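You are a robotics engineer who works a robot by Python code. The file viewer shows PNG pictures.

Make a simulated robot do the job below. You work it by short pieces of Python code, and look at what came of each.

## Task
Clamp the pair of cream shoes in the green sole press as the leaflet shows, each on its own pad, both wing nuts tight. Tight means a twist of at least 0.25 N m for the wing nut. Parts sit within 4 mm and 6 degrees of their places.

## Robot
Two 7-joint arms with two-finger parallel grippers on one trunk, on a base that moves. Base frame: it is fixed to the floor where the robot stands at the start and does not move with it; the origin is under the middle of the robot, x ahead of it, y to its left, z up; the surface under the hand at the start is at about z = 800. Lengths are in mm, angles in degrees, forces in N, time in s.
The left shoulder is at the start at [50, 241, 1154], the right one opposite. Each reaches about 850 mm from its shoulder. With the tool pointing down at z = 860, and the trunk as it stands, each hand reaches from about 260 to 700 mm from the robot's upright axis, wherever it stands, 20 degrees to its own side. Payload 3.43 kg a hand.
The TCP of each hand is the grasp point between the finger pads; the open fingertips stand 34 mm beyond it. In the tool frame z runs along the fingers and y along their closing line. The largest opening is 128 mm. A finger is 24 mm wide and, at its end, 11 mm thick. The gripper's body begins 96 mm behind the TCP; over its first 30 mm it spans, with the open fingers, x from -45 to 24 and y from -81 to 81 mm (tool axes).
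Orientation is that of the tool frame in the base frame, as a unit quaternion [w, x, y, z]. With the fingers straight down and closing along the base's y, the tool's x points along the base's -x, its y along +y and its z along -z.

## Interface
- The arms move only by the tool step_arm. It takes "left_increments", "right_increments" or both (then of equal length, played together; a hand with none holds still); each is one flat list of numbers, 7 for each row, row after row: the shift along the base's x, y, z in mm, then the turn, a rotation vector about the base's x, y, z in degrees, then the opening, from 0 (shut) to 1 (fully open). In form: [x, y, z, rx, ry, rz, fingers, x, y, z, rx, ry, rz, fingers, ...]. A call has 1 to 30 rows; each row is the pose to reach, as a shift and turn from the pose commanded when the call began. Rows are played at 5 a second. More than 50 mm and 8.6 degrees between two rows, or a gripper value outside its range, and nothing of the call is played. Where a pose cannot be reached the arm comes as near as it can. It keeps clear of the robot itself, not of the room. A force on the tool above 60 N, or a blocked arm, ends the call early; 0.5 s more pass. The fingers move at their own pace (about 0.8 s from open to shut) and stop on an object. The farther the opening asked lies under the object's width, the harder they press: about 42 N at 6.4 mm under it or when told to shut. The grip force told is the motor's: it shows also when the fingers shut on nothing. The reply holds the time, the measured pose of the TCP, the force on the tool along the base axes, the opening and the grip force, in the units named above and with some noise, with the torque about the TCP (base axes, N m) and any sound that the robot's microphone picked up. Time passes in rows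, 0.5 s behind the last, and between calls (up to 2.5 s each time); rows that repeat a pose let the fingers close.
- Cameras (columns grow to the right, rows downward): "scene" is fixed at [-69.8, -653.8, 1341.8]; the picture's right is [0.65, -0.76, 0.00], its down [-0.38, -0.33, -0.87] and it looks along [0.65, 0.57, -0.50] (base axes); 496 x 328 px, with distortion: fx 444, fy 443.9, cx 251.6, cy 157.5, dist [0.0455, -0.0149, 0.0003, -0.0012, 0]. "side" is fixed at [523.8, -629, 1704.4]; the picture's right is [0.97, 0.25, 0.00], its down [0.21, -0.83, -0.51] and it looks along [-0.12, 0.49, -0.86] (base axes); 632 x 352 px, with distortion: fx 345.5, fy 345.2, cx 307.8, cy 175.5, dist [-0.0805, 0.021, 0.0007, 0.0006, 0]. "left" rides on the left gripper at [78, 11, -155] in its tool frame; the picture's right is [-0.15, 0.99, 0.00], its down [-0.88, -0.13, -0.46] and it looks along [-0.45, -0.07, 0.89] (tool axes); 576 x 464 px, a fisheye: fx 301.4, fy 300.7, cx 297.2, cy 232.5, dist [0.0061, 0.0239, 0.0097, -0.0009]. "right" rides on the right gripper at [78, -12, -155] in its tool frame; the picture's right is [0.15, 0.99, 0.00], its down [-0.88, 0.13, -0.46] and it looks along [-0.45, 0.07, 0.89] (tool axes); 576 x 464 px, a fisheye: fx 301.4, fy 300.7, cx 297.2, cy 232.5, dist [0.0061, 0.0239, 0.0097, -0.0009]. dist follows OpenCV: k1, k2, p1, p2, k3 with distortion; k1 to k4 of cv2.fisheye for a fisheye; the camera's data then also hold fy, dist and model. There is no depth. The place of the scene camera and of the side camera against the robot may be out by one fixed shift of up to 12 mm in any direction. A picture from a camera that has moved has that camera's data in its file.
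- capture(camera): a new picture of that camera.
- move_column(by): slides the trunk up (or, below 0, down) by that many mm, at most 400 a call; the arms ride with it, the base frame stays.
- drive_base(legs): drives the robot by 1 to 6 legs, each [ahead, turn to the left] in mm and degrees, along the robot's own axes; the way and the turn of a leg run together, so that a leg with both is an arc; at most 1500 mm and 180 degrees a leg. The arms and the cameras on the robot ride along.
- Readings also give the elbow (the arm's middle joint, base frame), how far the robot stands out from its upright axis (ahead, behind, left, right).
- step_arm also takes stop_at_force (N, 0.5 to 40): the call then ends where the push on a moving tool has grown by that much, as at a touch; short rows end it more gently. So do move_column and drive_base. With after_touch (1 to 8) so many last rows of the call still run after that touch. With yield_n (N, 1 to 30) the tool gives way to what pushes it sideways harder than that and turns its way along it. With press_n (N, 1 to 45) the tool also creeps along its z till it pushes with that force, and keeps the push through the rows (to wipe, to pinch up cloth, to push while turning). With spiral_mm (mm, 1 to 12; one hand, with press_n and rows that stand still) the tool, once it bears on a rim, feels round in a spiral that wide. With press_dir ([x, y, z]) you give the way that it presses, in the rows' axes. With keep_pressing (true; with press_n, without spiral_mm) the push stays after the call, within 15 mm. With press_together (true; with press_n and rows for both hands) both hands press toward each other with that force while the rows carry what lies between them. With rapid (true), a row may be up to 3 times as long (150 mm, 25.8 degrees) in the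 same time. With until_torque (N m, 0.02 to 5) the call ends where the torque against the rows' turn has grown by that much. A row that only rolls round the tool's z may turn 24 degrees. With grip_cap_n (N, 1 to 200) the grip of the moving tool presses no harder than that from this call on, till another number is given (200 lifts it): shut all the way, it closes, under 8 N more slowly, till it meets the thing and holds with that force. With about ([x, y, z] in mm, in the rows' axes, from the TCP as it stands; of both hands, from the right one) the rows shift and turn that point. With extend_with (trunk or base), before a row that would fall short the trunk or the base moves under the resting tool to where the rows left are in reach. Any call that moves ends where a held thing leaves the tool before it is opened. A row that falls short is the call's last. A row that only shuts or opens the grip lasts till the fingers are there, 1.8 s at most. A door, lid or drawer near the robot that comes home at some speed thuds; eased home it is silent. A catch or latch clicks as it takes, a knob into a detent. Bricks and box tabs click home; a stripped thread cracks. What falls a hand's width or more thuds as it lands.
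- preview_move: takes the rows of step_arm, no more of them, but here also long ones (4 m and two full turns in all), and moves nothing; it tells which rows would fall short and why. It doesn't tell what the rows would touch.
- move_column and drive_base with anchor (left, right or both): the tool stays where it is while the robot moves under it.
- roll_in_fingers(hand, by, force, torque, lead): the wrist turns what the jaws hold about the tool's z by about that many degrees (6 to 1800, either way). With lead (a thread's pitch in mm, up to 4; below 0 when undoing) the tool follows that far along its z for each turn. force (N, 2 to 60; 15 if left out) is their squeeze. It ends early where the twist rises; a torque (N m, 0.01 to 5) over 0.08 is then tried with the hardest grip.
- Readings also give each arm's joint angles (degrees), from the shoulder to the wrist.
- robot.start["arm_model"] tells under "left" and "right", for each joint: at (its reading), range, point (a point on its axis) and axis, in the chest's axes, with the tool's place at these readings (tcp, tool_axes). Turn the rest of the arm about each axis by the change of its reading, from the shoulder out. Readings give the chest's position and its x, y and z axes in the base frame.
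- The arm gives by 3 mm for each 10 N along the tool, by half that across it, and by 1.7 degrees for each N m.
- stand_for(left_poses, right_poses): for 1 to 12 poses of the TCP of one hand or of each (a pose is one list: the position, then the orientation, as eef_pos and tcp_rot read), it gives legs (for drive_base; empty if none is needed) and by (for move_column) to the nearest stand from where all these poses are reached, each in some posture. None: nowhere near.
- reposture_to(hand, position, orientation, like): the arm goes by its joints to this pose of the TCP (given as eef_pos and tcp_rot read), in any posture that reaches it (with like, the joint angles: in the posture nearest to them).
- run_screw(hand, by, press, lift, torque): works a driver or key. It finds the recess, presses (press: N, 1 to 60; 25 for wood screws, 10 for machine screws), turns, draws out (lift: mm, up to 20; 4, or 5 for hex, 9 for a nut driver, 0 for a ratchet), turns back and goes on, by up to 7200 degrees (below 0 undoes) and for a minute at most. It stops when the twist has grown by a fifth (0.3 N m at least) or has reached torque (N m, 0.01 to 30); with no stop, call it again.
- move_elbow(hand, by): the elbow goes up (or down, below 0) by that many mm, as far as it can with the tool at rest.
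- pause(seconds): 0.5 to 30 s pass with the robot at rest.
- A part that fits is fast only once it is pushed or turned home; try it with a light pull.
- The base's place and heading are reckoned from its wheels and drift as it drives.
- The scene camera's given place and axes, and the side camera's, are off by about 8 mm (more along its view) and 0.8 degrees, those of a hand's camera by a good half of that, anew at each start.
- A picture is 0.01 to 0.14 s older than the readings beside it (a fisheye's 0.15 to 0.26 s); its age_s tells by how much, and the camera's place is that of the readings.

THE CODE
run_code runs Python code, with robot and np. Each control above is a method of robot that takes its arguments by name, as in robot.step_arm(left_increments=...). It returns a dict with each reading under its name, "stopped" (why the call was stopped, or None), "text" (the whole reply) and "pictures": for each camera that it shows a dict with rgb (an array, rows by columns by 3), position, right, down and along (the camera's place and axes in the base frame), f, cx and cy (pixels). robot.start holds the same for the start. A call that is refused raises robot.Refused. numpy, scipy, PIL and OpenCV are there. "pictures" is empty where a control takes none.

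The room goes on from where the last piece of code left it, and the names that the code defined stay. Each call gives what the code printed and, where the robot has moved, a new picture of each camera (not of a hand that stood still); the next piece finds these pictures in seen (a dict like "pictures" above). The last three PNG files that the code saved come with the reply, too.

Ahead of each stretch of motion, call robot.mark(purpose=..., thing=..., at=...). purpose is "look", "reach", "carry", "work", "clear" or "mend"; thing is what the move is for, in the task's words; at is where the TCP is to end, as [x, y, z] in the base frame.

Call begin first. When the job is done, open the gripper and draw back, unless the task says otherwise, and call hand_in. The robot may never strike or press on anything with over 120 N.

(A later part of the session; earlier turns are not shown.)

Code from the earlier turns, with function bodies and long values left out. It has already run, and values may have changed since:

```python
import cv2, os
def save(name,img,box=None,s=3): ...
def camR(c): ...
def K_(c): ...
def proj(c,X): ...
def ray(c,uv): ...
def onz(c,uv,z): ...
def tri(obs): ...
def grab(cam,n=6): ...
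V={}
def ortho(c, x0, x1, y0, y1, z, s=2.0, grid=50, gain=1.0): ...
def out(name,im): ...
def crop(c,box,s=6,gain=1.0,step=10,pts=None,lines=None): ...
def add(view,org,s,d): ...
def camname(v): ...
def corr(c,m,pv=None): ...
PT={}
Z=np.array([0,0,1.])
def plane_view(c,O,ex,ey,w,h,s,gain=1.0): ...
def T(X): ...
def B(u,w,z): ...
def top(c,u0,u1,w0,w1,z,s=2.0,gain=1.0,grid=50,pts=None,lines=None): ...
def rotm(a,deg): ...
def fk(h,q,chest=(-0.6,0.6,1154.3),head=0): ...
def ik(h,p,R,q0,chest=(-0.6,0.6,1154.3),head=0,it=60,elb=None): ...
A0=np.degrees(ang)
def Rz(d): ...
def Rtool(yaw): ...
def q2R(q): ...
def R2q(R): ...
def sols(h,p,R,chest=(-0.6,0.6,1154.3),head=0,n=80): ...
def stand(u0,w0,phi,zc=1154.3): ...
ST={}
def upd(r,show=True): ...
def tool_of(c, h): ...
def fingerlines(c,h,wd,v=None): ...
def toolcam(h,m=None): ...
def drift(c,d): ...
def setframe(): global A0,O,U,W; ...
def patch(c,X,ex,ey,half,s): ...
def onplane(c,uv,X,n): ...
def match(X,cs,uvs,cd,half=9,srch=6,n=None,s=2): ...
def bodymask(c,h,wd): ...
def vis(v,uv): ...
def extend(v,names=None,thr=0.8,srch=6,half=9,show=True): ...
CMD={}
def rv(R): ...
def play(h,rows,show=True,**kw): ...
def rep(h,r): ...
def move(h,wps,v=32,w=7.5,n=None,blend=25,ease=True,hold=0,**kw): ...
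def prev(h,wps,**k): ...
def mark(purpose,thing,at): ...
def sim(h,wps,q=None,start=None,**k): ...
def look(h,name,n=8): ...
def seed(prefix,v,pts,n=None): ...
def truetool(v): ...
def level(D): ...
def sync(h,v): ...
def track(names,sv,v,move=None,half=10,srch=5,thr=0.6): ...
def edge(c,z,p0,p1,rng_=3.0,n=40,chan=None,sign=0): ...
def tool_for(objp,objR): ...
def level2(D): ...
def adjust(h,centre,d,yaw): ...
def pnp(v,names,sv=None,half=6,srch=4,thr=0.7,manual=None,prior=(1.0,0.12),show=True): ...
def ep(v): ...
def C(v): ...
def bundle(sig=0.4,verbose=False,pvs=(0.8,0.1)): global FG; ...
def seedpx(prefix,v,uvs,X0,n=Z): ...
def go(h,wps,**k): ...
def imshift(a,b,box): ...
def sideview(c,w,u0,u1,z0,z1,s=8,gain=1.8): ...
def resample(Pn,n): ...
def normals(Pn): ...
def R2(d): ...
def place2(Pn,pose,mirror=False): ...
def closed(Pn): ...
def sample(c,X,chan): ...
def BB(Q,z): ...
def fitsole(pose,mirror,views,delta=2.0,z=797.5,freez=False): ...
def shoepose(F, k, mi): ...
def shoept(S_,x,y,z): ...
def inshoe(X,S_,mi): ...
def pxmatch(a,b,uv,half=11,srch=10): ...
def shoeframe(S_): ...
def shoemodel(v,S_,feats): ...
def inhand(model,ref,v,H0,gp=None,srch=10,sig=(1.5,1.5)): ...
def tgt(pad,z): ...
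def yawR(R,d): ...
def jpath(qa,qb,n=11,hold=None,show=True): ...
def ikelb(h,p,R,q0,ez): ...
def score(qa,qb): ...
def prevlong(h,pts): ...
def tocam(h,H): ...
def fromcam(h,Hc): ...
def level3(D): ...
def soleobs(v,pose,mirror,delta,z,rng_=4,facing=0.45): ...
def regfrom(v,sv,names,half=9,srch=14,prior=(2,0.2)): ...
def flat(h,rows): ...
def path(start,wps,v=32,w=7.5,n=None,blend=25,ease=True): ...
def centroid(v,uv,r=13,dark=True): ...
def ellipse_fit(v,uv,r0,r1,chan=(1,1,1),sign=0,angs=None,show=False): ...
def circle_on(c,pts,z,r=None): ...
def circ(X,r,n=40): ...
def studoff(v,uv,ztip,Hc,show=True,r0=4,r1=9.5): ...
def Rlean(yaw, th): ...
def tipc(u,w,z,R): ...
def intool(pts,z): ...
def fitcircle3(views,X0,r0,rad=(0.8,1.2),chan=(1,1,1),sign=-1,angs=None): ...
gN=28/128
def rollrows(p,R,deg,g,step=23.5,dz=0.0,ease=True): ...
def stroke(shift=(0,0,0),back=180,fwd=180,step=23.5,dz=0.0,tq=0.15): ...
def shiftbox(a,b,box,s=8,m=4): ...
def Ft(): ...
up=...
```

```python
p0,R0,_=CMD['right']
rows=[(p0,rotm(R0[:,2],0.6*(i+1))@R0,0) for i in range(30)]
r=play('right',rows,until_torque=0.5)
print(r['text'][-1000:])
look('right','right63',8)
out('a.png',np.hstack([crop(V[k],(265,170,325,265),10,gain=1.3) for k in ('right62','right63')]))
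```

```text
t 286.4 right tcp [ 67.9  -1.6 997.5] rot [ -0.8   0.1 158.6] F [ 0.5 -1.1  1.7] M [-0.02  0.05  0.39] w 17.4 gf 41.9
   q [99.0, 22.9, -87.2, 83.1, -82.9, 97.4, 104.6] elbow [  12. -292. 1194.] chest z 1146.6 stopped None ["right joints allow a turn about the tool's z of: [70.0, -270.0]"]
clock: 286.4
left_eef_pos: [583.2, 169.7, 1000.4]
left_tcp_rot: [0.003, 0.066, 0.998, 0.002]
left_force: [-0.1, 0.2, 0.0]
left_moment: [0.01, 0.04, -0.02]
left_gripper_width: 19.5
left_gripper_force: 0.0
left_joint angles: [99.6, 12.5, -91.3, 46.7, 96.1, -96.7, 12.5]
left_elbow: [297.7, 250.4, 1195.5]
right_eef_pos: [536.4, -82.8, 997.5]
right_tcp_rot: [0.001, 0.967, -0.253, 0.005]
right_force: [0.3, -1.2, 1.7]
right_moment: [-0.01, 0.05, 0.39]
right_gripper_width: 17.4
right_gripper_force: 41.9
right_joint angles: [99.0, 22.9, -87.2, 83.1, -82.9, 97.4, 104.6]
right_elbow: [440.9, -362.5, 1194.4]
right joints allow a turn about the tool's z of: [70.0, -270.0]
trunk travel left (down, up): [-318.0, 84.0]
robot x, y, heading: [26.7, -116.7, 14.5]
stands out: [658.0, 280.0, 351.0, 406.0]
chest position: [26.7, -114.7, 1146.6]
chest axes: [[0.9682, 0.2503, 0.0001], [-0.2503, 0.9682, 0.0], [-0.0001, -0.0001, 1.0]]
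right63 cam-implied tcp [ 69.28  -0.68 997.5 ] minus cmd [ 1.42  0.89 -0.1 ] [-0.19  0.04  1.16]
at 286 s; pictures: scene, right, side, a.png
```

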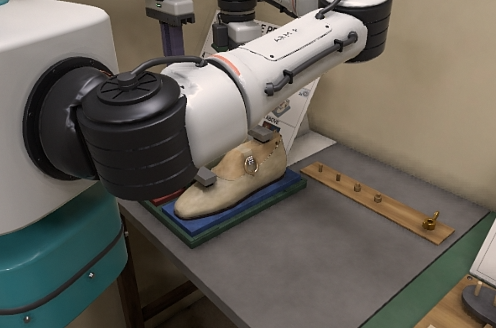

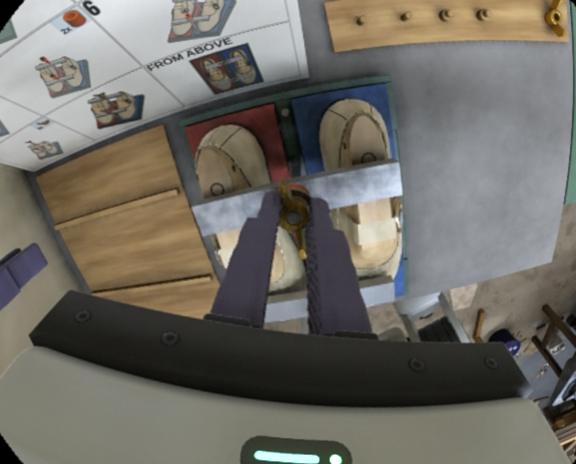

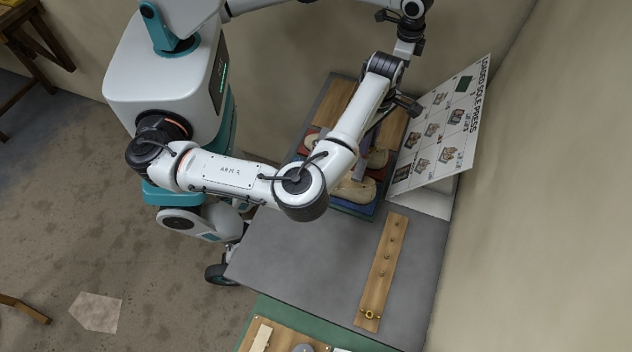

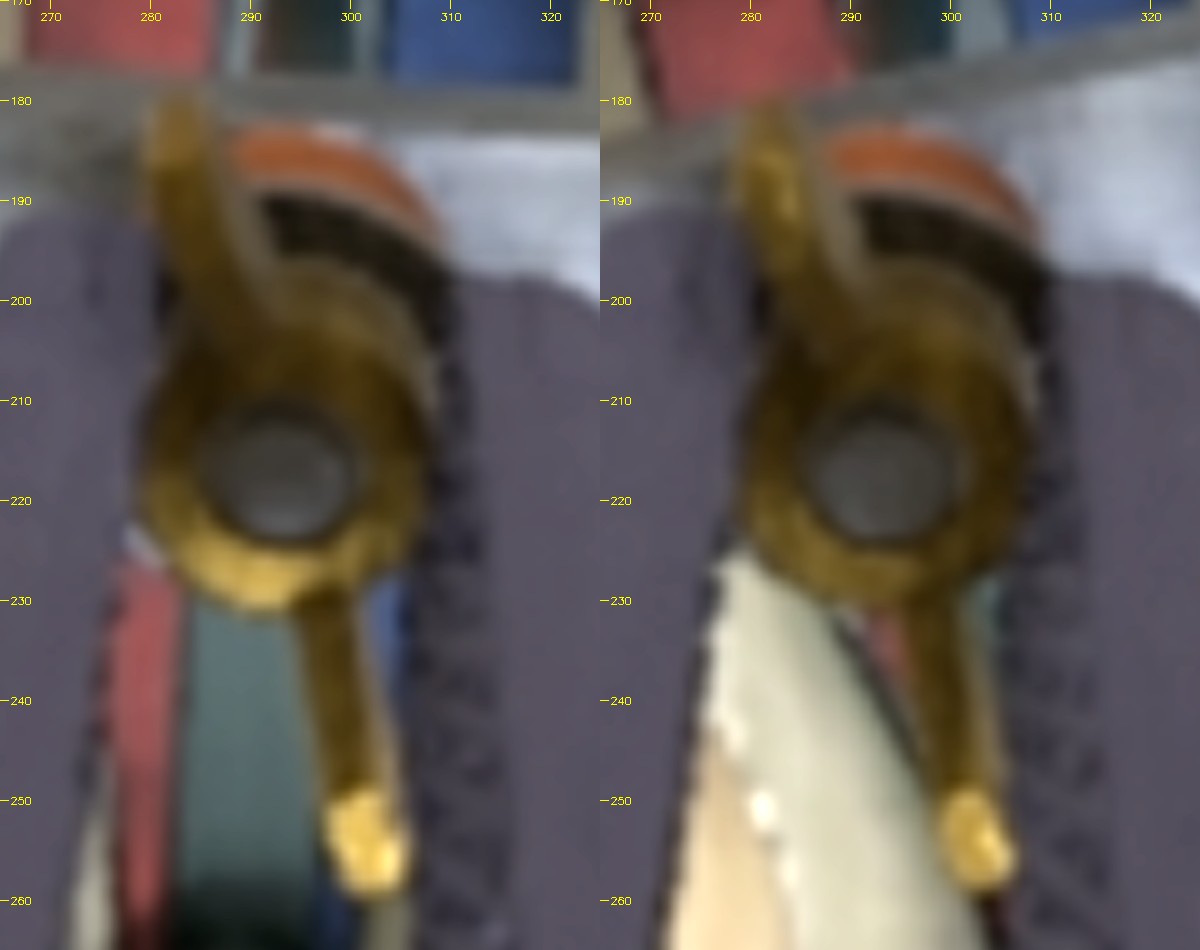

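```python
p0,R0,_=CMD['right']
rows=[(p0,rotm(R0[:,2],1.0*(i+1))@R0,0) for i in range(10)]
r=play('right',rows,until_torque=0.15)
look('right','right64',8)
obs=pnp('right64',['scF','pFL','pFR','stNL','stFL','nu2'],manual={},prior=(1.5,0.2))
c=C('right64')
out('a.png',np.hstack([crop(V[k],(265,170,325,265),10,gain=1.3) for k in ('right63','right64')]))
out('b.png',top(c,10,130,-110,110,939.7,s=5,gain=1.2,grid=20))
```

```text
t 289.2 right tcp [ 68.1  -1.6 997.5] rot [ -0.3   0.1 149. ] F [-1.3 -2.4 -0.3] M [ 0.   -0.02  0.46] w 17.5 gf 41.9
   q [99.2, 22.8, -87.4, 82.9, -82.6, 97.3, 114.1] elbow [  16. -293. 1192.] chest z 1146.5 stopped None ["right joints allow a turn about the tool's z of: [60.0, -280.0]"]
right64 cam-implied tcp [ 68.15  -0.08 996.82] minus cmd [ 0.29  1.48 -0.78] [-0.25  0.17  1.51]
right64 tcp [ 68.04   0.8  996.06] rot [ -0.46   0.03 149.14] pv [-0.67  0.01  0.87 -0.01 -0.04 -0.2 ] {'scF': [1.1, 0.2], 'pFR': [-0.2, 0.2], 'stNL': [-0.4, -0.7]}
at 289 s; pictures: scene, right, side, a.png, b.png
```

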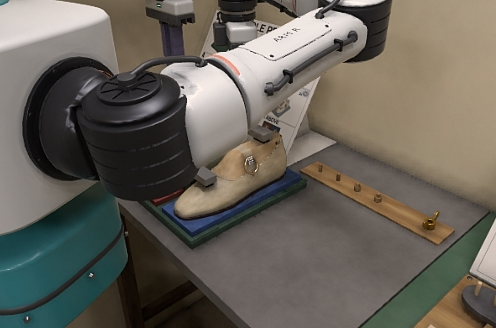

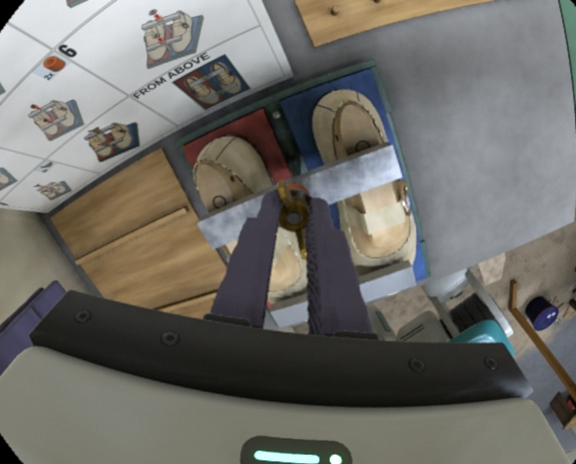

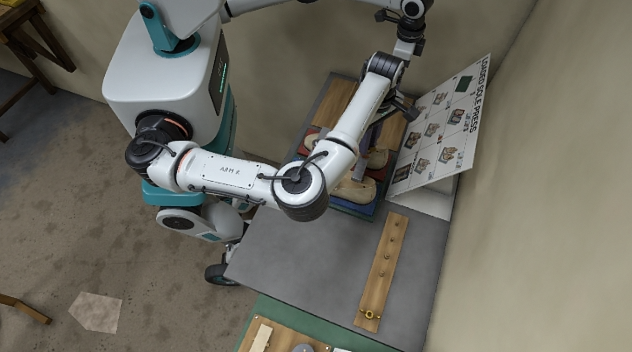

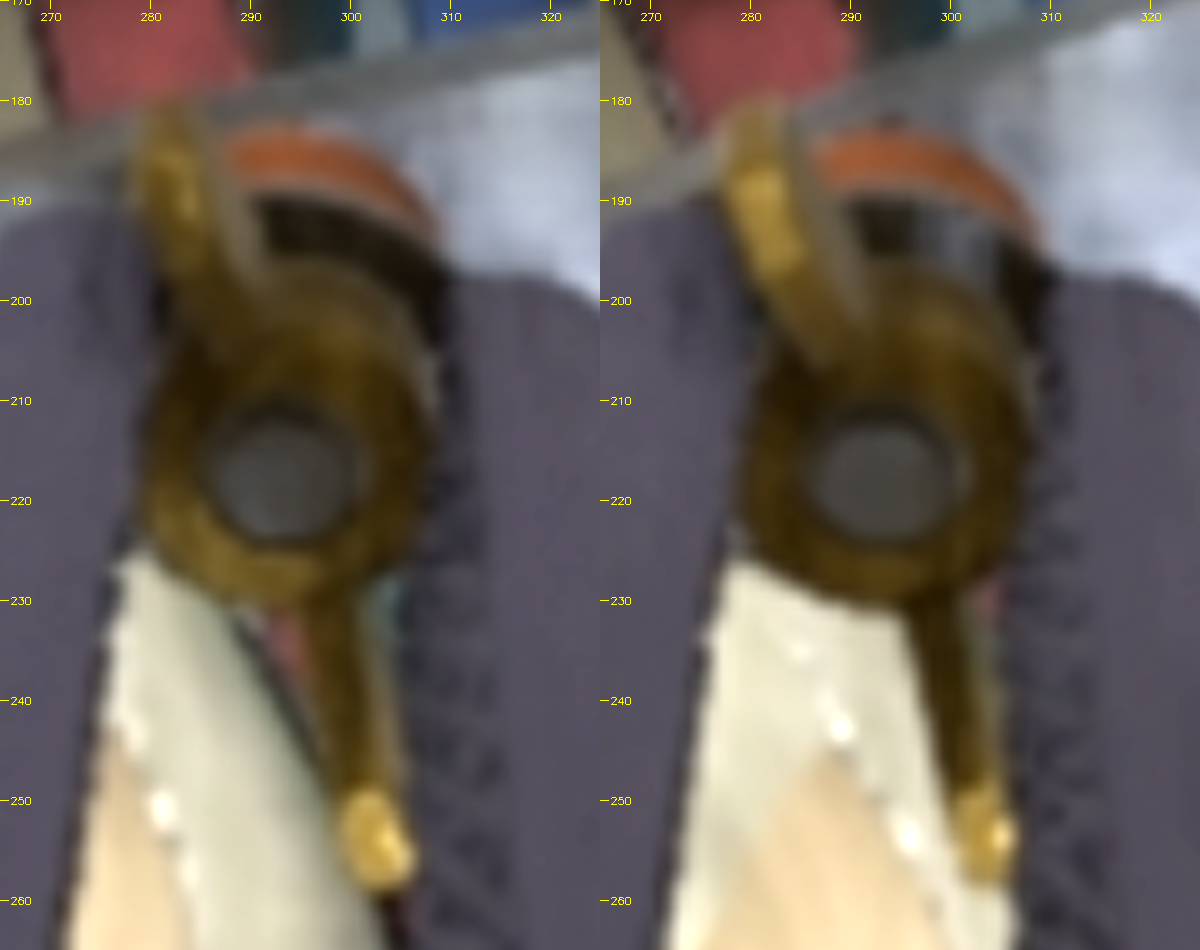

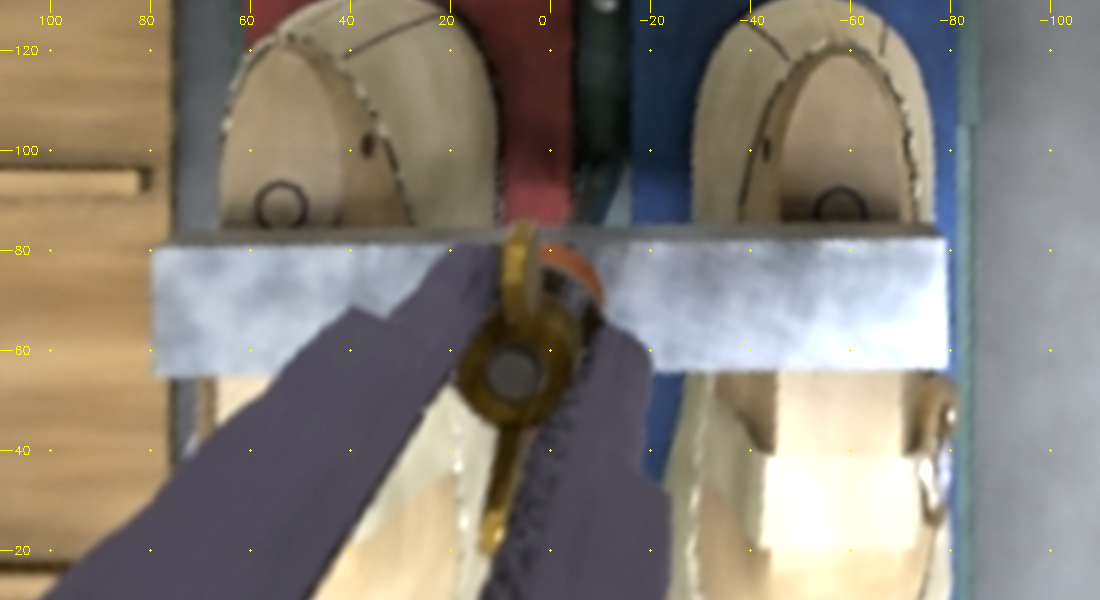

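```python
p,R=truetool('right64'); g=32/128
# commanded pose is about 1.5 degrees further round than the true one
CMD['right'][0]=p
p0,R0,_=CMD['right']
yaw0=-212.3
wps=[(B(68,-2,1036),Rtool(yaw0),g),(B(120,-130,1020),Rtool(-140),g),(B(172,-260,975),Rtool(-68),g),(B(207,-354,920),Rtool(-4),gN),(B(210.9,-360.6,872),Rtool(0),gN)]
print(Rz(-A0)@rv(R0@Rtool(yaw0).T))
start=(p0,R0,g)
rows=[(p0,R0,g)]+[(p0+Z*x,R0,g) for x in (6,18,31)]
rows+=path(rows[-1],wps,v=32,w=14,blend=20,ease=([0.7],[0.65,0.3,0.06]))
print(len(rows)); print(np.round([np.r_[T(x[0]),(Rz(-A0)@rv(x[1]@Rtool(-90).T))[2]-90] for x in rows]))
t=robot.preview_move(right_increments=flat('right',rows))['text']; print(t)
```

```text
[ 0.01430764 -0.45820953 -0.22496872]
23
[[  68.    1.  996. -213.]
 [  68.    1. 1002. -213.]
 [  68.    1. 1014. -213.]
 [  68.    1. 1027. -213.]
 [  71.   -9. 1034. -207.]
 [  82.  -37. 1032. -193.]
 [  92.  -62. 1029. -179.]
 [ 102.  -86. 1025. -165.]
 [ 112. -111. 1022. -151.]
 [ 122. -136. 1017. -137.]
 [ 132. -161. 1009. -123.]
 [ 143. -186. 1000. -109.]
 [ 153. -212.  992.  -95.]
 [ 163. -237.  983.  -81.]
 [ 172. -261.  974.  -67.]
 [ 180. -282.  962.  -53.]
 [ 188. -303.  950.  -39.]
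 [ 196. -323.  938.  -25.]
 [ 203. -344.  925.  -11.]
 [ 208. -356.  903.   -3.]
 [ 210. -359.  883.   -1.]
 [ 211. -360.  874.   -0.]
 [ 211. -361.  872.   -0.]]
every row is in reach
at 289 s; pictures: scene, side
```

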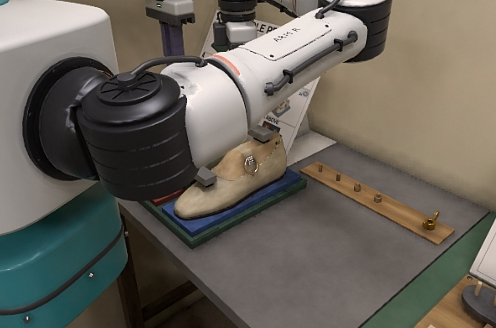

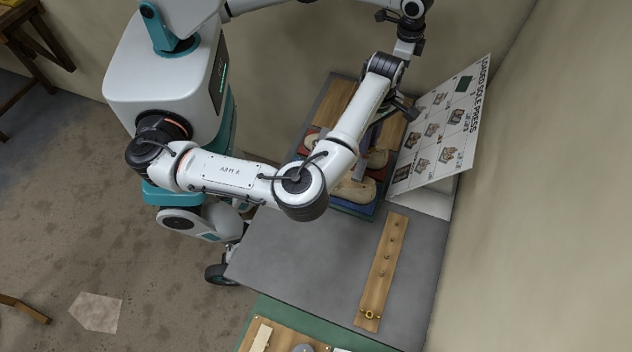

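```python
mark('clear','wing nut',B(68,0,1030))
play('right',rows[:1],show=False)
mark('reach','second wing nut',B(210.9,-360.6,840.5))
try:
    r=play('right',rows[1:])
    look('right','right65',8)
    obs=pnp('right65',['nu2','stNR','stFR','tNR'],manual={},prior=(1.2,0.12))
    c=C('right65')
    pts=ellipse_fit('right65',proj(c,PT['nu2'])[0],5,9.5,chan=(1,1,0),sign=1)
    X,r_,e=circle_on(c,pts,817); print('hole',T(X),r_,e)
    out('a.png',crop(c,(200,130,400,300),6,gain=1.3,pts=np.r_[pts,proj(c,np.array([PT[k] for k in ['nu2','stNR','stFR']]))]))
except robot.Refused as e: print('refused',e)
```

```text
refused row 5 steps farther than a row can; nothing moved
at 290 s; pictures: scene, right, side
```

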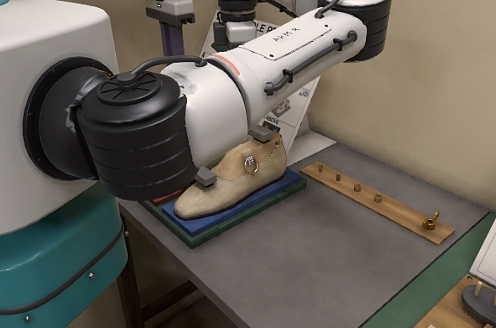

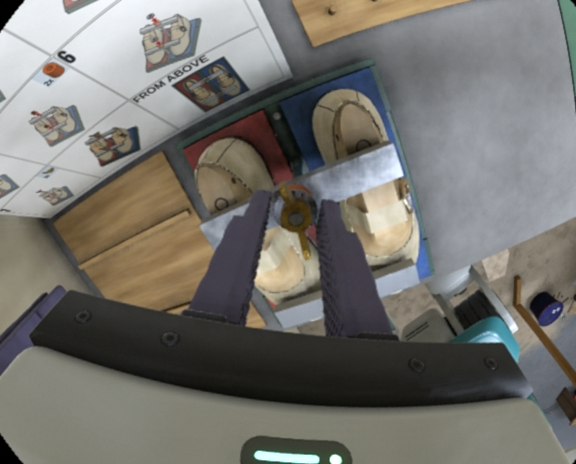

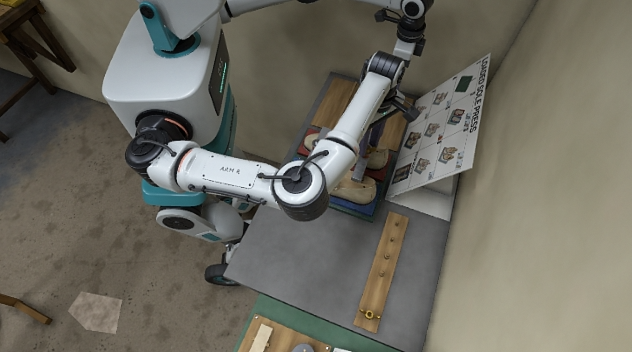

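```python
p0,R0,_=CMD['right']
rows=[(p0+Z*x,R0,g) for x in (7,20,32)]
dy=np.array([8.45]*24+[6.5,2.6,0.4]); dy*= (0-yaw0)/dy.sum(); print(dy.max())
yaws=yaw0+np.cumsum(dy)
pos=path((rows[-1][0],np.eye(3),g),[(w_[0],np.eye(3),w_[2]) for w_ in wps],v=32,n=23,blend=20,ease=([0.7],[0.65,0.3,0.06])); print(len(pos))
rows+=[(p_[0],Rtool(y_),p_[2]) for p_,y_ in zip(pos,yaws)]
t=robot.preview_move(right_increments=flat('right',rows))['text']; print(t,len(rows))
if 'every row is in reach' in t:
    r=play('right',rows)
    look('right','right65',8)
    obs=pnp('right65',['nu2','stNR','stFR','tNR'],manual={},prior=(1.2,0.12))
    c=C('right65')
    pts=ellipse_fit('right65',proj(c,PT['nu2'])[0],5,9.5,chan=(1,1,0),sign=1)
    X,r_,e=circle_on(c,pts,817); print('hole',T(X),r_,e)
    out('a.png',crop(c,(200,130,400,300),6,gain=1.3,pts=np.r_[pts,proj(c,np.array([PT[k] for k in ['nu2','stNR','stFR']]))]))
```

```text
8.450000000000001
27
every row is in reach 30
Traceback (most recent call last):
  File "code151", line 9, in <module>
    r=play('right',rows)
  File "code21", line 34, in play
    r=robot.step_arm(**{h+'_increments':flat(h,rows)},**kw); upd(r,False)
Refused: row 4 steps farther than a row can; nothing moved
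at 290 s; pictures: scene, side
```

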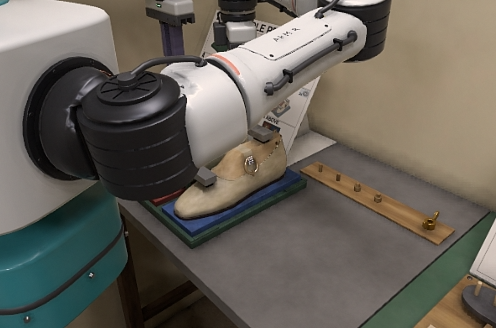

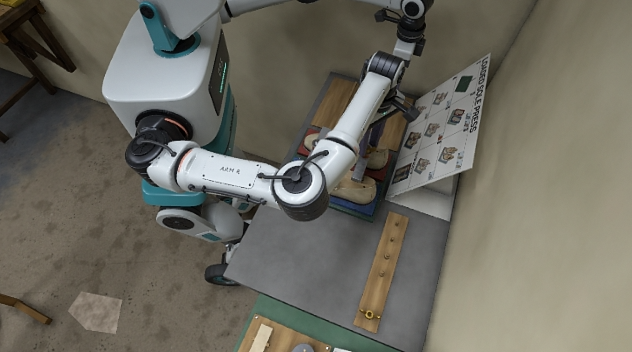

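```python
rows[:3]=[(p0+Z*x,Rtool(yaw0),g) for x in (7,20,32)]
print(max(np.linalg.norm(rv(b[1]@a[1].T)) for a,b in zip(rows,rows[1:])))
t=robot.preview_move(right_increments=flat('right',rows))['text']; print(t,len(rows))
if 'every row is in reach' in t:
    r=play('right',rows)
    look('right','right65',8)
    obs=pnp('right65',['nu2','stNR','stFR','tNR'],manual={},prior=(1.2,0.12))
    c=C('right65')
    pts=ellipse_fit('right65',proj(c,PT['nu2'])[0],5,9.5,chan=(1,1,0),sign=1)
    X,r_,e=circle_on(c,pts,817); print('hole',T(X),r_,e)
    out('a.png',crop(c,(200,130,400,300),6,gain=1.3,pts=np.r_[pts,proj(c,np.array([PT[k] for k in ['nu2','stNR','stFR']]))]))
```

```text
8.450000000000035
every row is in reach 30
t 296.4 right tcp [ 209.8 -362.4  873.8] rot [0.2 0.2 0.4] F [ 0.4  0.5 -0.1] M [ 0.02 -0.01  0.01] w 28.9 gf 0.1
   q [81.2, 64.9, -84.4, 74.2, -92.7, 86.8, -148.8] elbow [ -55. -502. 1130.] chest z 1149.6 stopped None ["right joints allow a turn about the tool's z of: [320.0, -20.0]"]
right65 cam-implied tcp [ 210.97 -361.12  873.72] minus cmd [ 0.07 -0.52  1.72] [0.19 0.16 0.41]
right65 tcp [ 210.96 -362.53  873.12] rot [0.15 0.17 0.38] pv [-1.26 -0.43  0.43  0.01 -0.05  0.02] {'nu2': [-0.4, -0.0], 'stNR': [0.3, 0.0]}
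hole [ 210.49994435 -360.97630941  817.        ] 5.26082371078351 0.06341642308997475
at 296 s; pictures: scene, right, side, a.png
```

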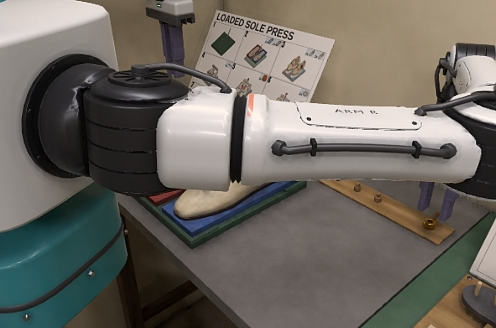

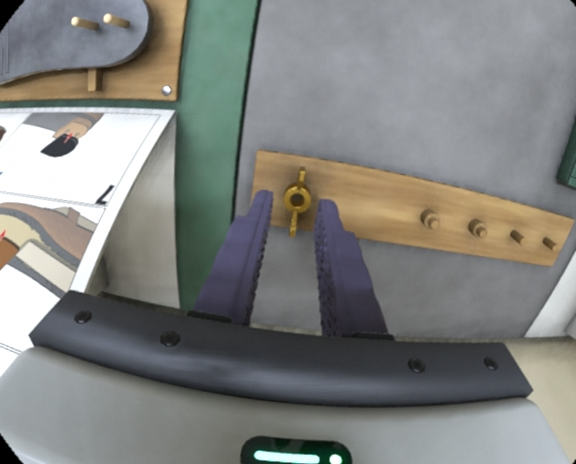

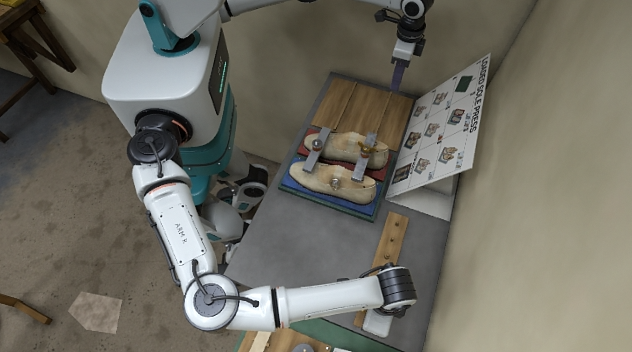

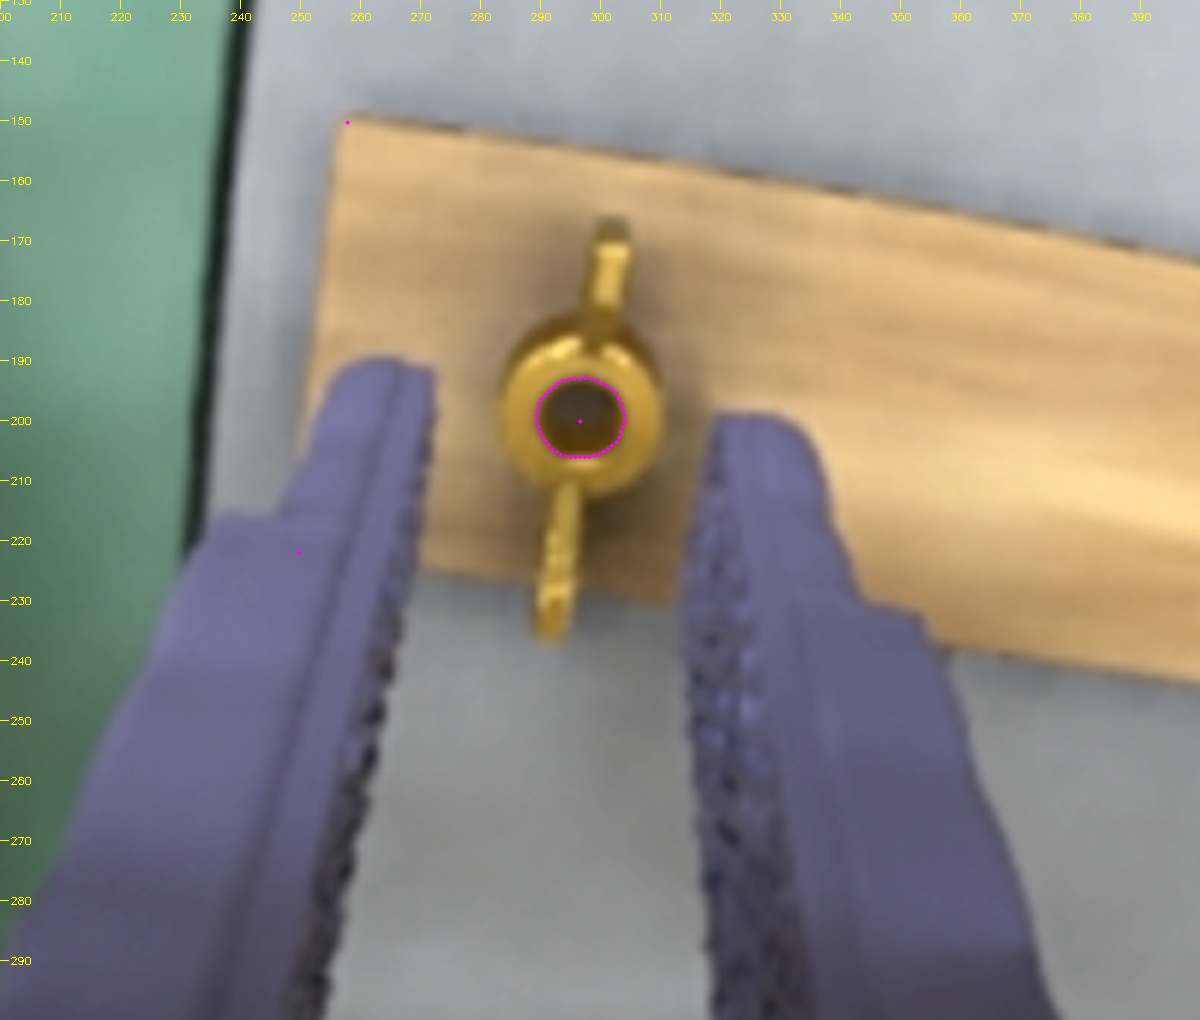

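```python
print(T(onz(C('right65'),np.array([[175.,112]]),801)[0]),T(onz(C('right55'),np.array([[127.,114]]),801)[0]))
# the card's side edge: intersect with the plane w = const through its foot
for v,pp in (('right65',[(150,165),(110,235),(88,285)]),('right55',[(100,160),(50,230),(10,320)])):
    c_=C(v)
    for uv in pp:
        a=T(onz(c_,np.array([uv],float),801)[0]); o_=T(c_['position'])
        for w_ in (-452,):
            t_=(w_-o_[1])/(a[1]-o_[1]); print(v,np.round(o_+t_*(a-o_)))
V['scene_n']=grab('scene',4); out('a.png',crop(V['scene_n'],(380,120,496,328),5,gain=1.4))
```

```text
[ 158.99328165 -462.45698117  801.        ] [ 158.43632381 -461.69852651  801.        ]
right65 [ 184. -452.  863.]
right65 [ 206. -452.  911.]
right65 [ 219. -452.  935.]
right55 [ 182. -452.  853.]
right55 [ 205. -452.  908.]
right55 [ 231. -452.  952.]
at 296 s; pictures: a.png
```

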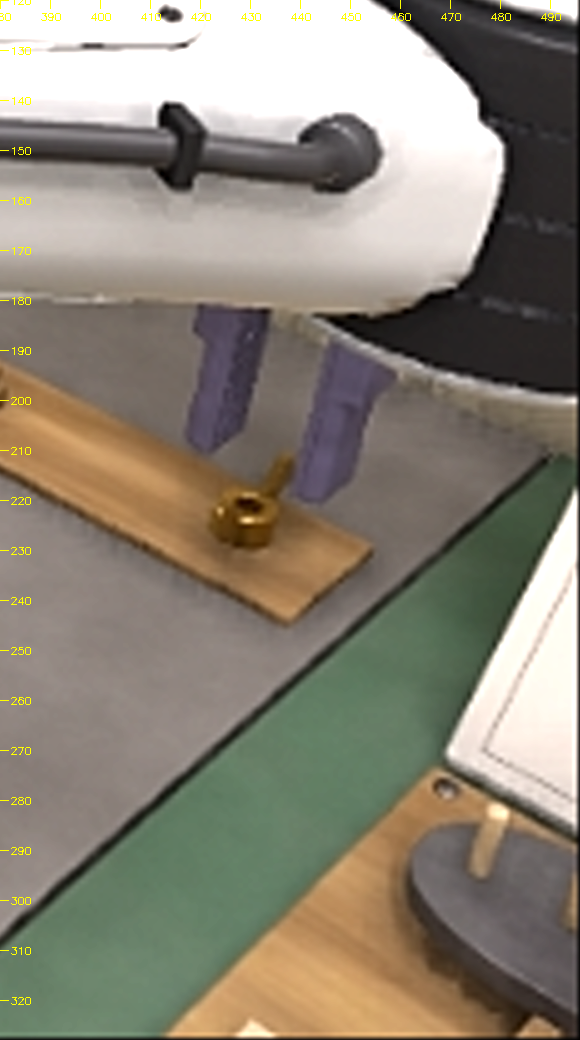

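```python
sync('right','right65')
pg=X-Rtool(0)@np.array([0,-0.45,23.8]); print(T(pg))
r=go('right',[(pg+Z*22,Rtool(0),gN),(pg,Rtool(0),gN)],v=6,blend=8,ease=([0.6],[0.6,0.25]),stop_at_force=6)
if r['stopped'] is None:
    r=play('right',[(pg,Rtool(0),0)])
look('right','right66',8)
obs=pnp('right66',['nu2','stNR'],manual={},prior=(1.0,0.12))
p,R=truetool('right66'); zt=T(p)[2]-817
pts=ellipse_fit('right66',(293.3,217.5),6,11,chan=(1,1,0),sign=1)
HN2,r_,e=intool(pts,zt); print(HN2,r_,e)
out('a.png',crop(V['right66'],(240,160,350,280),8,gain=1.3,pts=pts))
```

```text
[ 210.49994435 -360.52630941  840.8       ]
t 298.5 right tcp [ 211.5 -360.   841.1] rot [-0.1 -0.  -0. ] F [-0.4  1.   0. ] M [-0.01 -0.   -0.01] w 28.9 gf 0.0
   q [77.7, 63.9, -85.2, 73.3, -93.4, 82.5, -148.3] elbow [ -50. -501. 1118.] chest z 1149.6 stopped None ["right joints allow a turn about the tool's z of: [320.0, -20.0]"]
t 299.2 right tcp [ 211.5 -360.   841. ] rot [0.  0.  0.2] F [ 0.1 -0.3  0. ] M [ 0.   -0.03 -0.01] w 18.8 gf 42.1
   q [77.7, 63.9, -85.2, 73.3, -93.4, 82.4, -148.3] elbow [ -50. -501. 1118.] chest z 1149.6 stopped None ["right joints allow a turn about the tool's z of: [320.0, -20.0]"]
right66 cam-implied tcp [ 212.03 -360.41  840.94] minus cmd [1.53 0.12 0.14] [-0.06  0.04  0.02]
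right66 tcp [ 211.14 -360.48  840.02] rot [-0.06  0.08  0.02] pv [ 0.04 -1.07  0.41  0.05  0.01  0.  ] {'nu2': [-0.1, -0.2], 'stNR': [0.1, 0.1]}
[ 0.41773102 -0.48079004 23.02406912] 5.278354119927704 0.0493022888145358
at 299 s; pictures: scene, right, side, a.png
```

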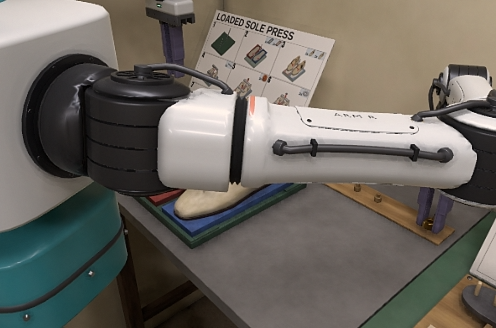

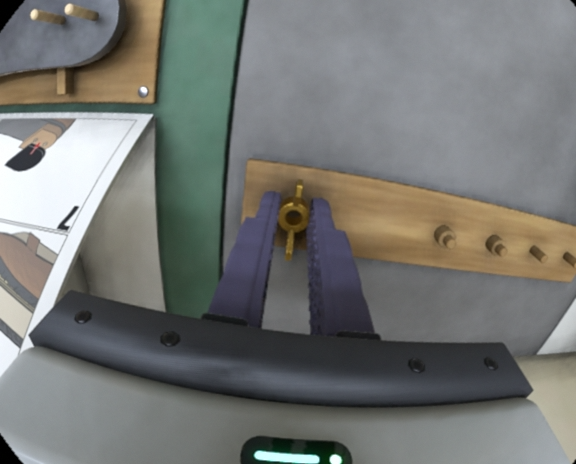

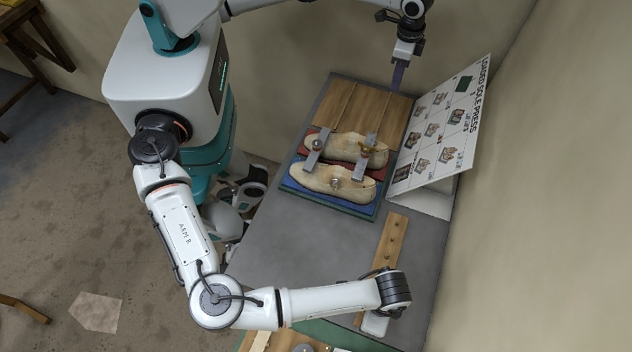

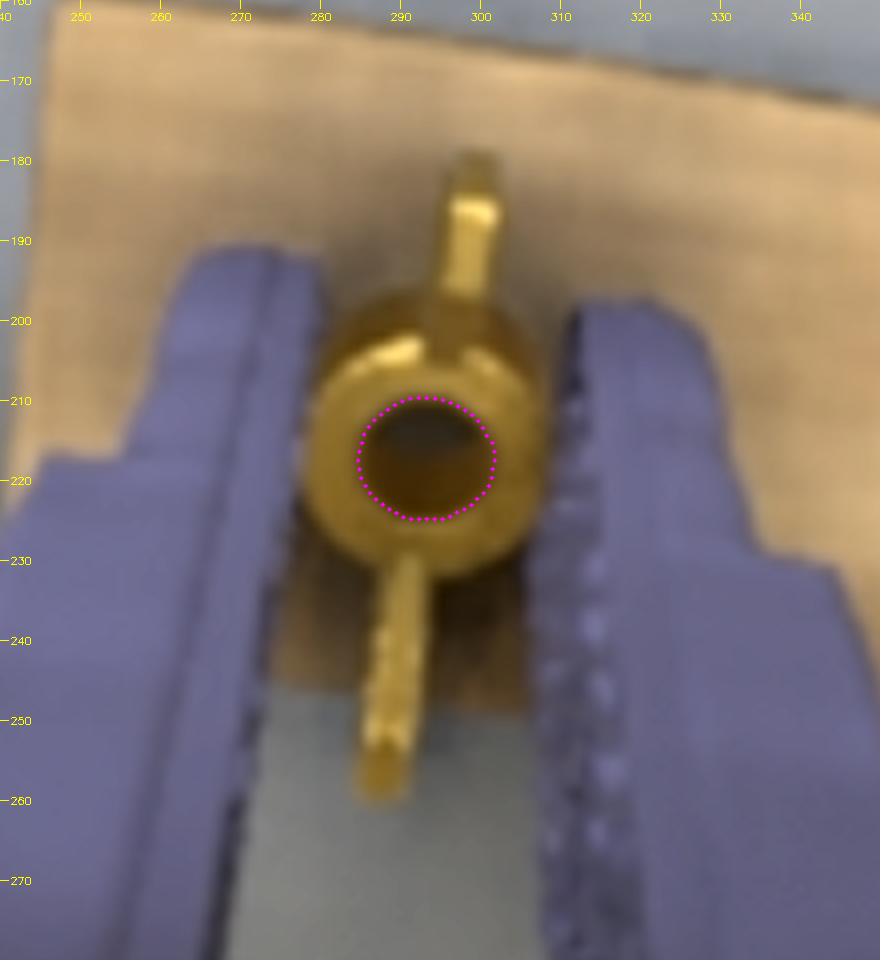

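```python
HN2=np.array([0.15,-0.45,23.6])
sync('right','right66'); CMD['right'][2]=0
p0,R0,_=CMD['right']
Rs=Rtool(76)
pN=PT['tipN']+Z*(9+13.5)-Rs@HN2; print(T(pN))
wps=[(p0+Z*55,Rtool(0),0),(B(140,-275,970),Rtool(20),0),(B(0,-105,998),Rtool(58),0),(B(-65,-8,994),Rtool(75),0),(pN,Rs,0)]
mark('carry','second wing nut',B(-69.8,0.2,962))
rows=[(p0+Z*x,Rtool(0),0) for x in (3,10,22)]
start=rows[-1]; rows+=path(start,wps,blend=30,ease=([0.6],[0.65,0.3,0.06]))
t=robot.preview_move(right_increments=flat('right',rows))['text']; print(t,len(rows))
q=sim('right',wps,start=start,blend=30)
if 'every row is in reach' in t and q[6]>-160:
    r=play('right',rows)
    look('right','right67',8)
    obs=pnp('right67',['scN','scM','scF','pNL','pFL','pNR','pFR','eNL','eNR','stNL','stFL'],manual={},prior=(1.2,0.15))
    c=C('right67'); p,R=truetool('right67'); hole=p+R@HN2; print('hole',T(hole))
    out('a.png',crop(c,(265,160,325,240),13,gain=1.2,lines=[proj(c,circ(PT['tipN'],4)),proj(c,circ(B(-69.9,0,917.6),15)),proj(c,circ(B(-69.9,0,897.5),12.6))]))
    out('b.png',crop(c,(60,0,540,400),2.5,pts=proj(c,np.array([PT[k] for k in ['scN','scM','scF','tipF','pNL','pFL','pNR','pFR','eNL','eNR','stNL','stFL']]))))
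```

```text
[-70.30034479   0.25440921 979.        ]
every row is in reach 22
[ 211. -360.  878.] [  81.   65.  -84.   75.  -93.   87. -148.] 0.0 [ -53. -503. 1129.]
[ 204. -352.  901.] [  84.   65.  -83.   78.  -93.   90. -148.] 0.0 [ -54. -506. 1136.]
[ 187. -331.  921.] [  86.   66.  -83.   84.  -92.   93. -147.] 0.0 [ -56. -508. 1141.]
[ 170. -311.  939.] [  87.   66.  -82.   88.  -91.   96. -147.] 0.0 [ -56. -507. 1145.]
[ 153. -290.  956.] [  89.   65.  -81.   93.  -90.   98. -146.] 0.0 [ -54. -505. 1150.]
[ 135. -269.  969.] [  90.   64.  -80.   97.  -89.  100. -146.] 0.0 [ -50. -500. 1153.]
[ 115. -245.  975.] [  91.   62.  -80.  101.  -88.  101. -146.] 0.0 [ -45. -493. 1155.]
[  95. -221.  979.] [  91.   60.  -80.  105.  -87.  101. -145.] 0.0 [ -38. -484. 1157.]
[  75. -196.  983.] [  92.   58.  -79.  108.  -85.  101. -145.] 0.0 [ -30. -471. 1158.]
[  55. -172.  987.] [  92.   54.  -79.  110.  -84.  102. -144.] 0.0 [ -21. -456. 1161.]
[  35. -148.  991.] [  93.   50.  -79.  112.  -83.  102. -144.] 0.0 [ -12. -438. 1163.]
[  15. -124.  995.] [  93.   46.  -78.  113.  -82.  102. -144.] 0.0 [  -4. -417. 1166.]
[ -4. -98. 997.] [  94.   41.  -78.  113.  -82.  102. -144.] 0.0 [   4. -392. 1169.]
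[-22. -72. 997.] [  94.   36.  -79.  113.  -82.  101. -144.] 0.0 [  10. -365. 1171.]
[-39. -46. 996.] [  94.   31.  -79.  112.  -82.  101. -144.] 0.0 [  14. -336. 1172.]
[-60. -16. 993.] [  94.   25.  -79.  110.  -82.  100. -144.] 0.0 [  15. -302. 1173.]
[-67.  -4. 987.] [  93.   22.  -80.  109.  -83.  100. -145.] 0.0 [  15. -289. 1171.]
[-70.  -1. 981.] [  93.   22.  -81.  109.  -84.   99. -146.] 0.0 [  15. -285. 1168.]
[-70.   0. 979.] [  93.   21.  -81.  109.  -84.   99. -146.] 0.0 [  14. -284. 1167.]
t 303.9 right tcp [-69.7   0.9 979.5] rot [ 0.  -0.1 76. ] F [0.3 1.  0.1] M [0.01 0.02 0.03] w 18.8 gf 41.2
   q [94.9, 21.6, -82.0, 108.8, -82.5, 97.6, -145.7] elbow [  17. -286. 1172.] chest z 1145.5 stopped None ["right joints allow a turn about the tool's z of: [360.0, -20.0]"]
right67 cam-implied tcp [-70.51   1.74 979.94] minus cmd [-0.21  1.48  0.94] [0.03 0.04 0.08]
right67 tcp [-70.94   0.41 981.62] rot [-0.09  0.08 75.98] pv [ 0.56 -0.04 -2.11  0.14 -0.09  0.07] {'scM': [0.1, 0.6], 'scF': [0.3, -0.3], 'pNR': [0.1, -0.2], 'pFR': [-0.2, 0.3], 'stFL': [-0.4, -0.6]}
hole [-70.54091092   0.10790951 958.02109651]
at 304 s; pictures: scene, right, side, a.png, b.png
```

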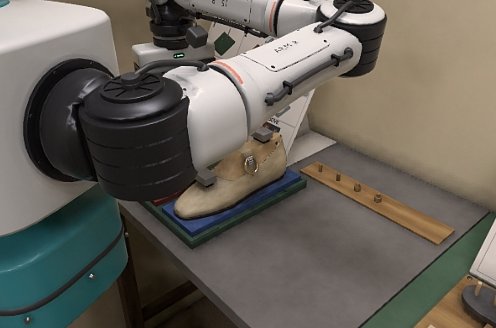

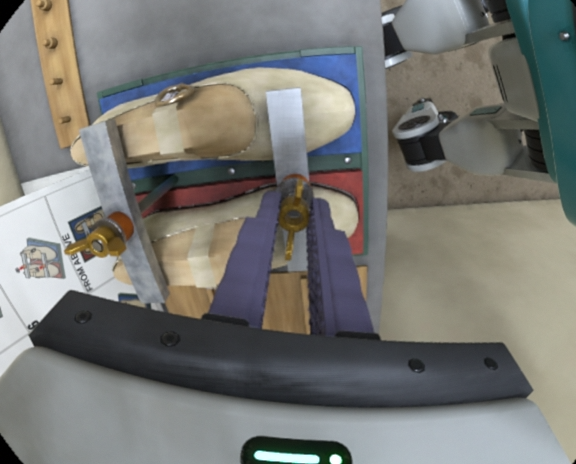

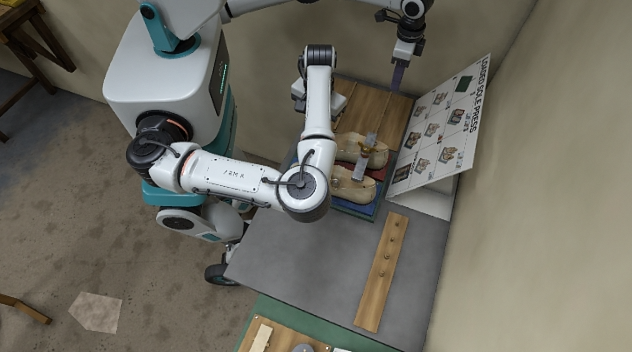

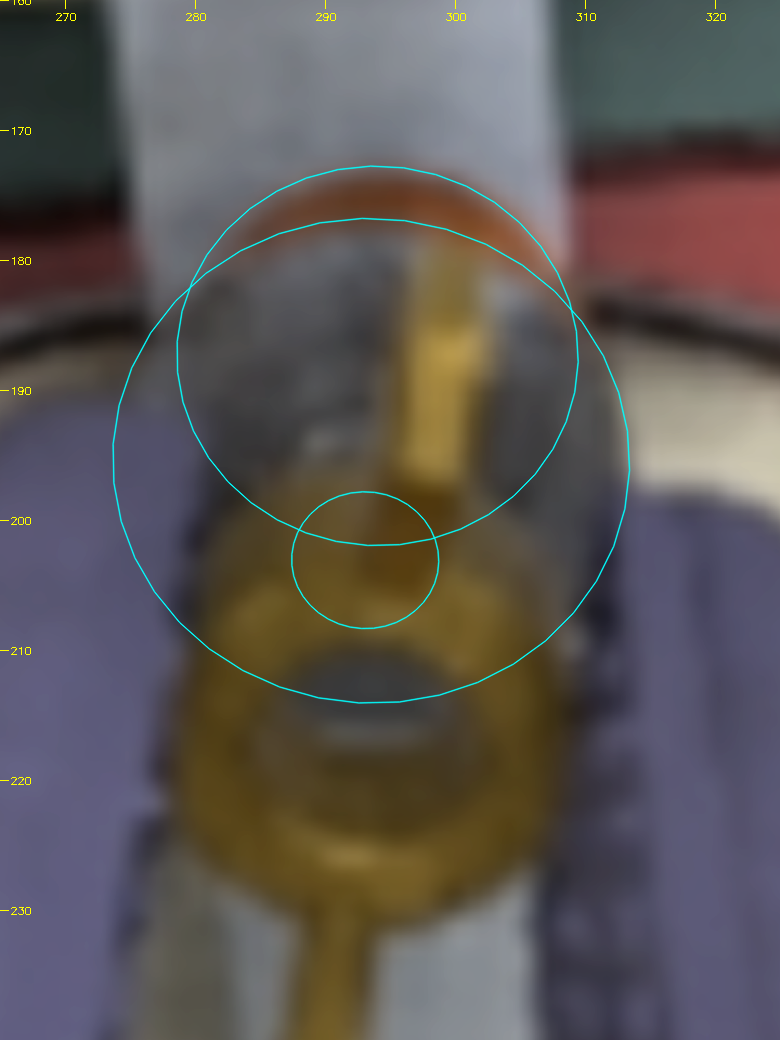

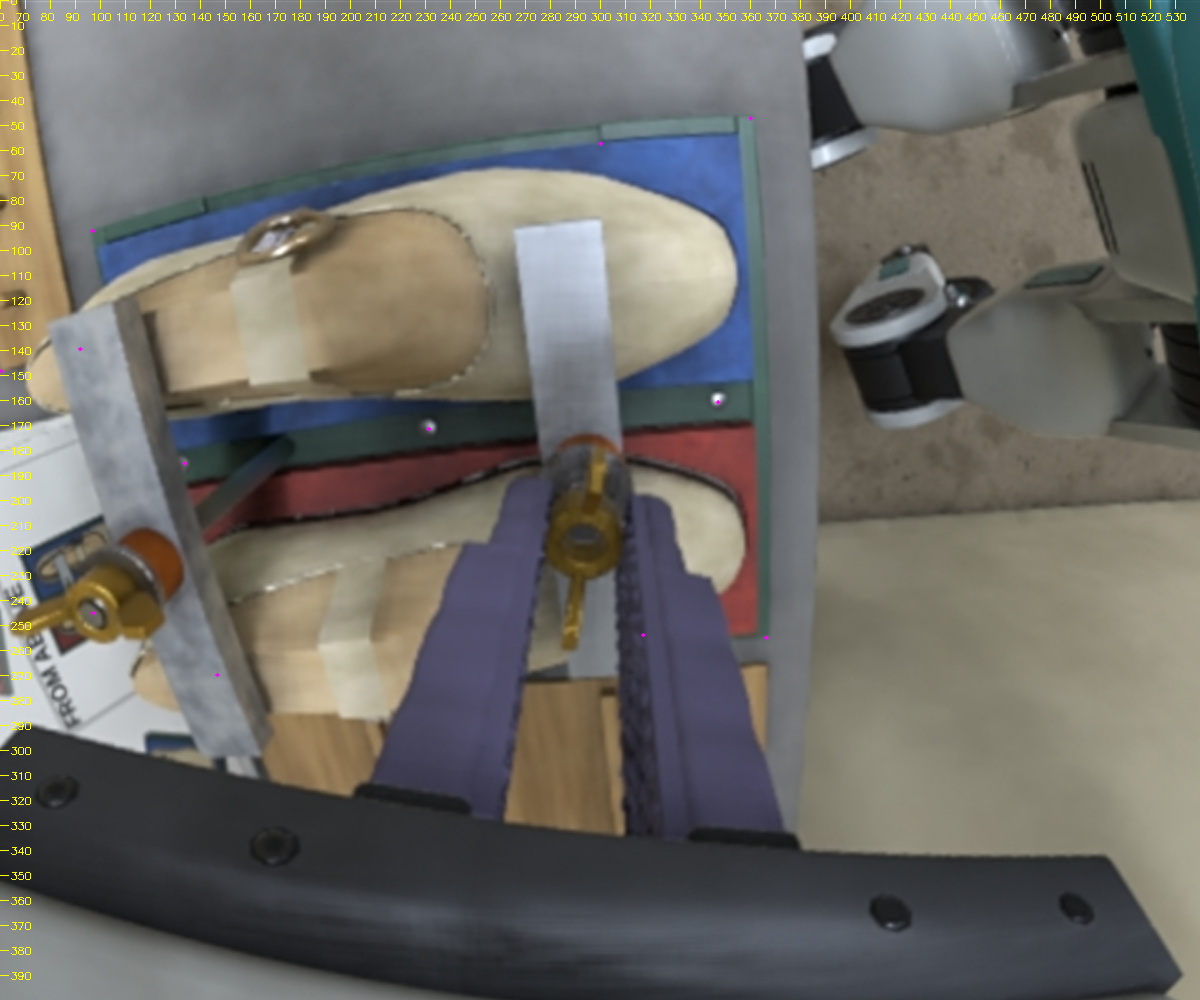

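```python
p0,R0,g=CMD['right']
p1=p0+Rz(A0)@np.array([0.35,0.0,0])
dz=np.cumsum([1.5,2.5,2.2,1.5,1.2,1.2,1.5,1.8,1.8,1.5,1,1,1,1,1,1,1])
rows=[(p1-Z*x,R0,0) for x in dz]; print(dz[-1])
r=play('right',rows,stop_at_force=3)
look('right','right68',8); V['left_m']=grab('left',8)
c=C('right68')
out('a.png',np.hstack([crop(V[k],(265,170,325,265),10,gain=1.5) for k in ('right58','right68')]))
out('b.png',crop(V['left_m'],(0,50,70,130),11,gain=1.6))
```

```text
23.700000000000003
t 306.4 right tcp [-69.3   0.1 968.2] rot [ 0.  -0.1 76. ] F [ 0.1 -0.6 -1.4] M [-0.04  0.    0.04] w 18.8 gf 42.3
   q [93.8, 21.9, -82.9, 109.3, -83.9, 96.8, -145.7] elbow [  17. -283. 1165.] chest z 1145.5 stopped stopped in row 10 (right hand): the force on the tool changed by as much as was asked; the commanded pose now lies on the row's line, as far along as the tool got ["right joints allow a turn about the tool's z of: [320.0, -20.0]", "stopped in row 10 (right hand): the force on the tool changed by as much as was asked; the commanded pose now lies on the row's line, as far along as the tool got"]
right68 cam-implied tcp [-70.84   0.57 967.63] minus cmd [-1.58  0.51 -0.57] [-0.05  0.08  0.2 ]
at 306 s; pictures: scene, right, side, a.png, b.png
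```

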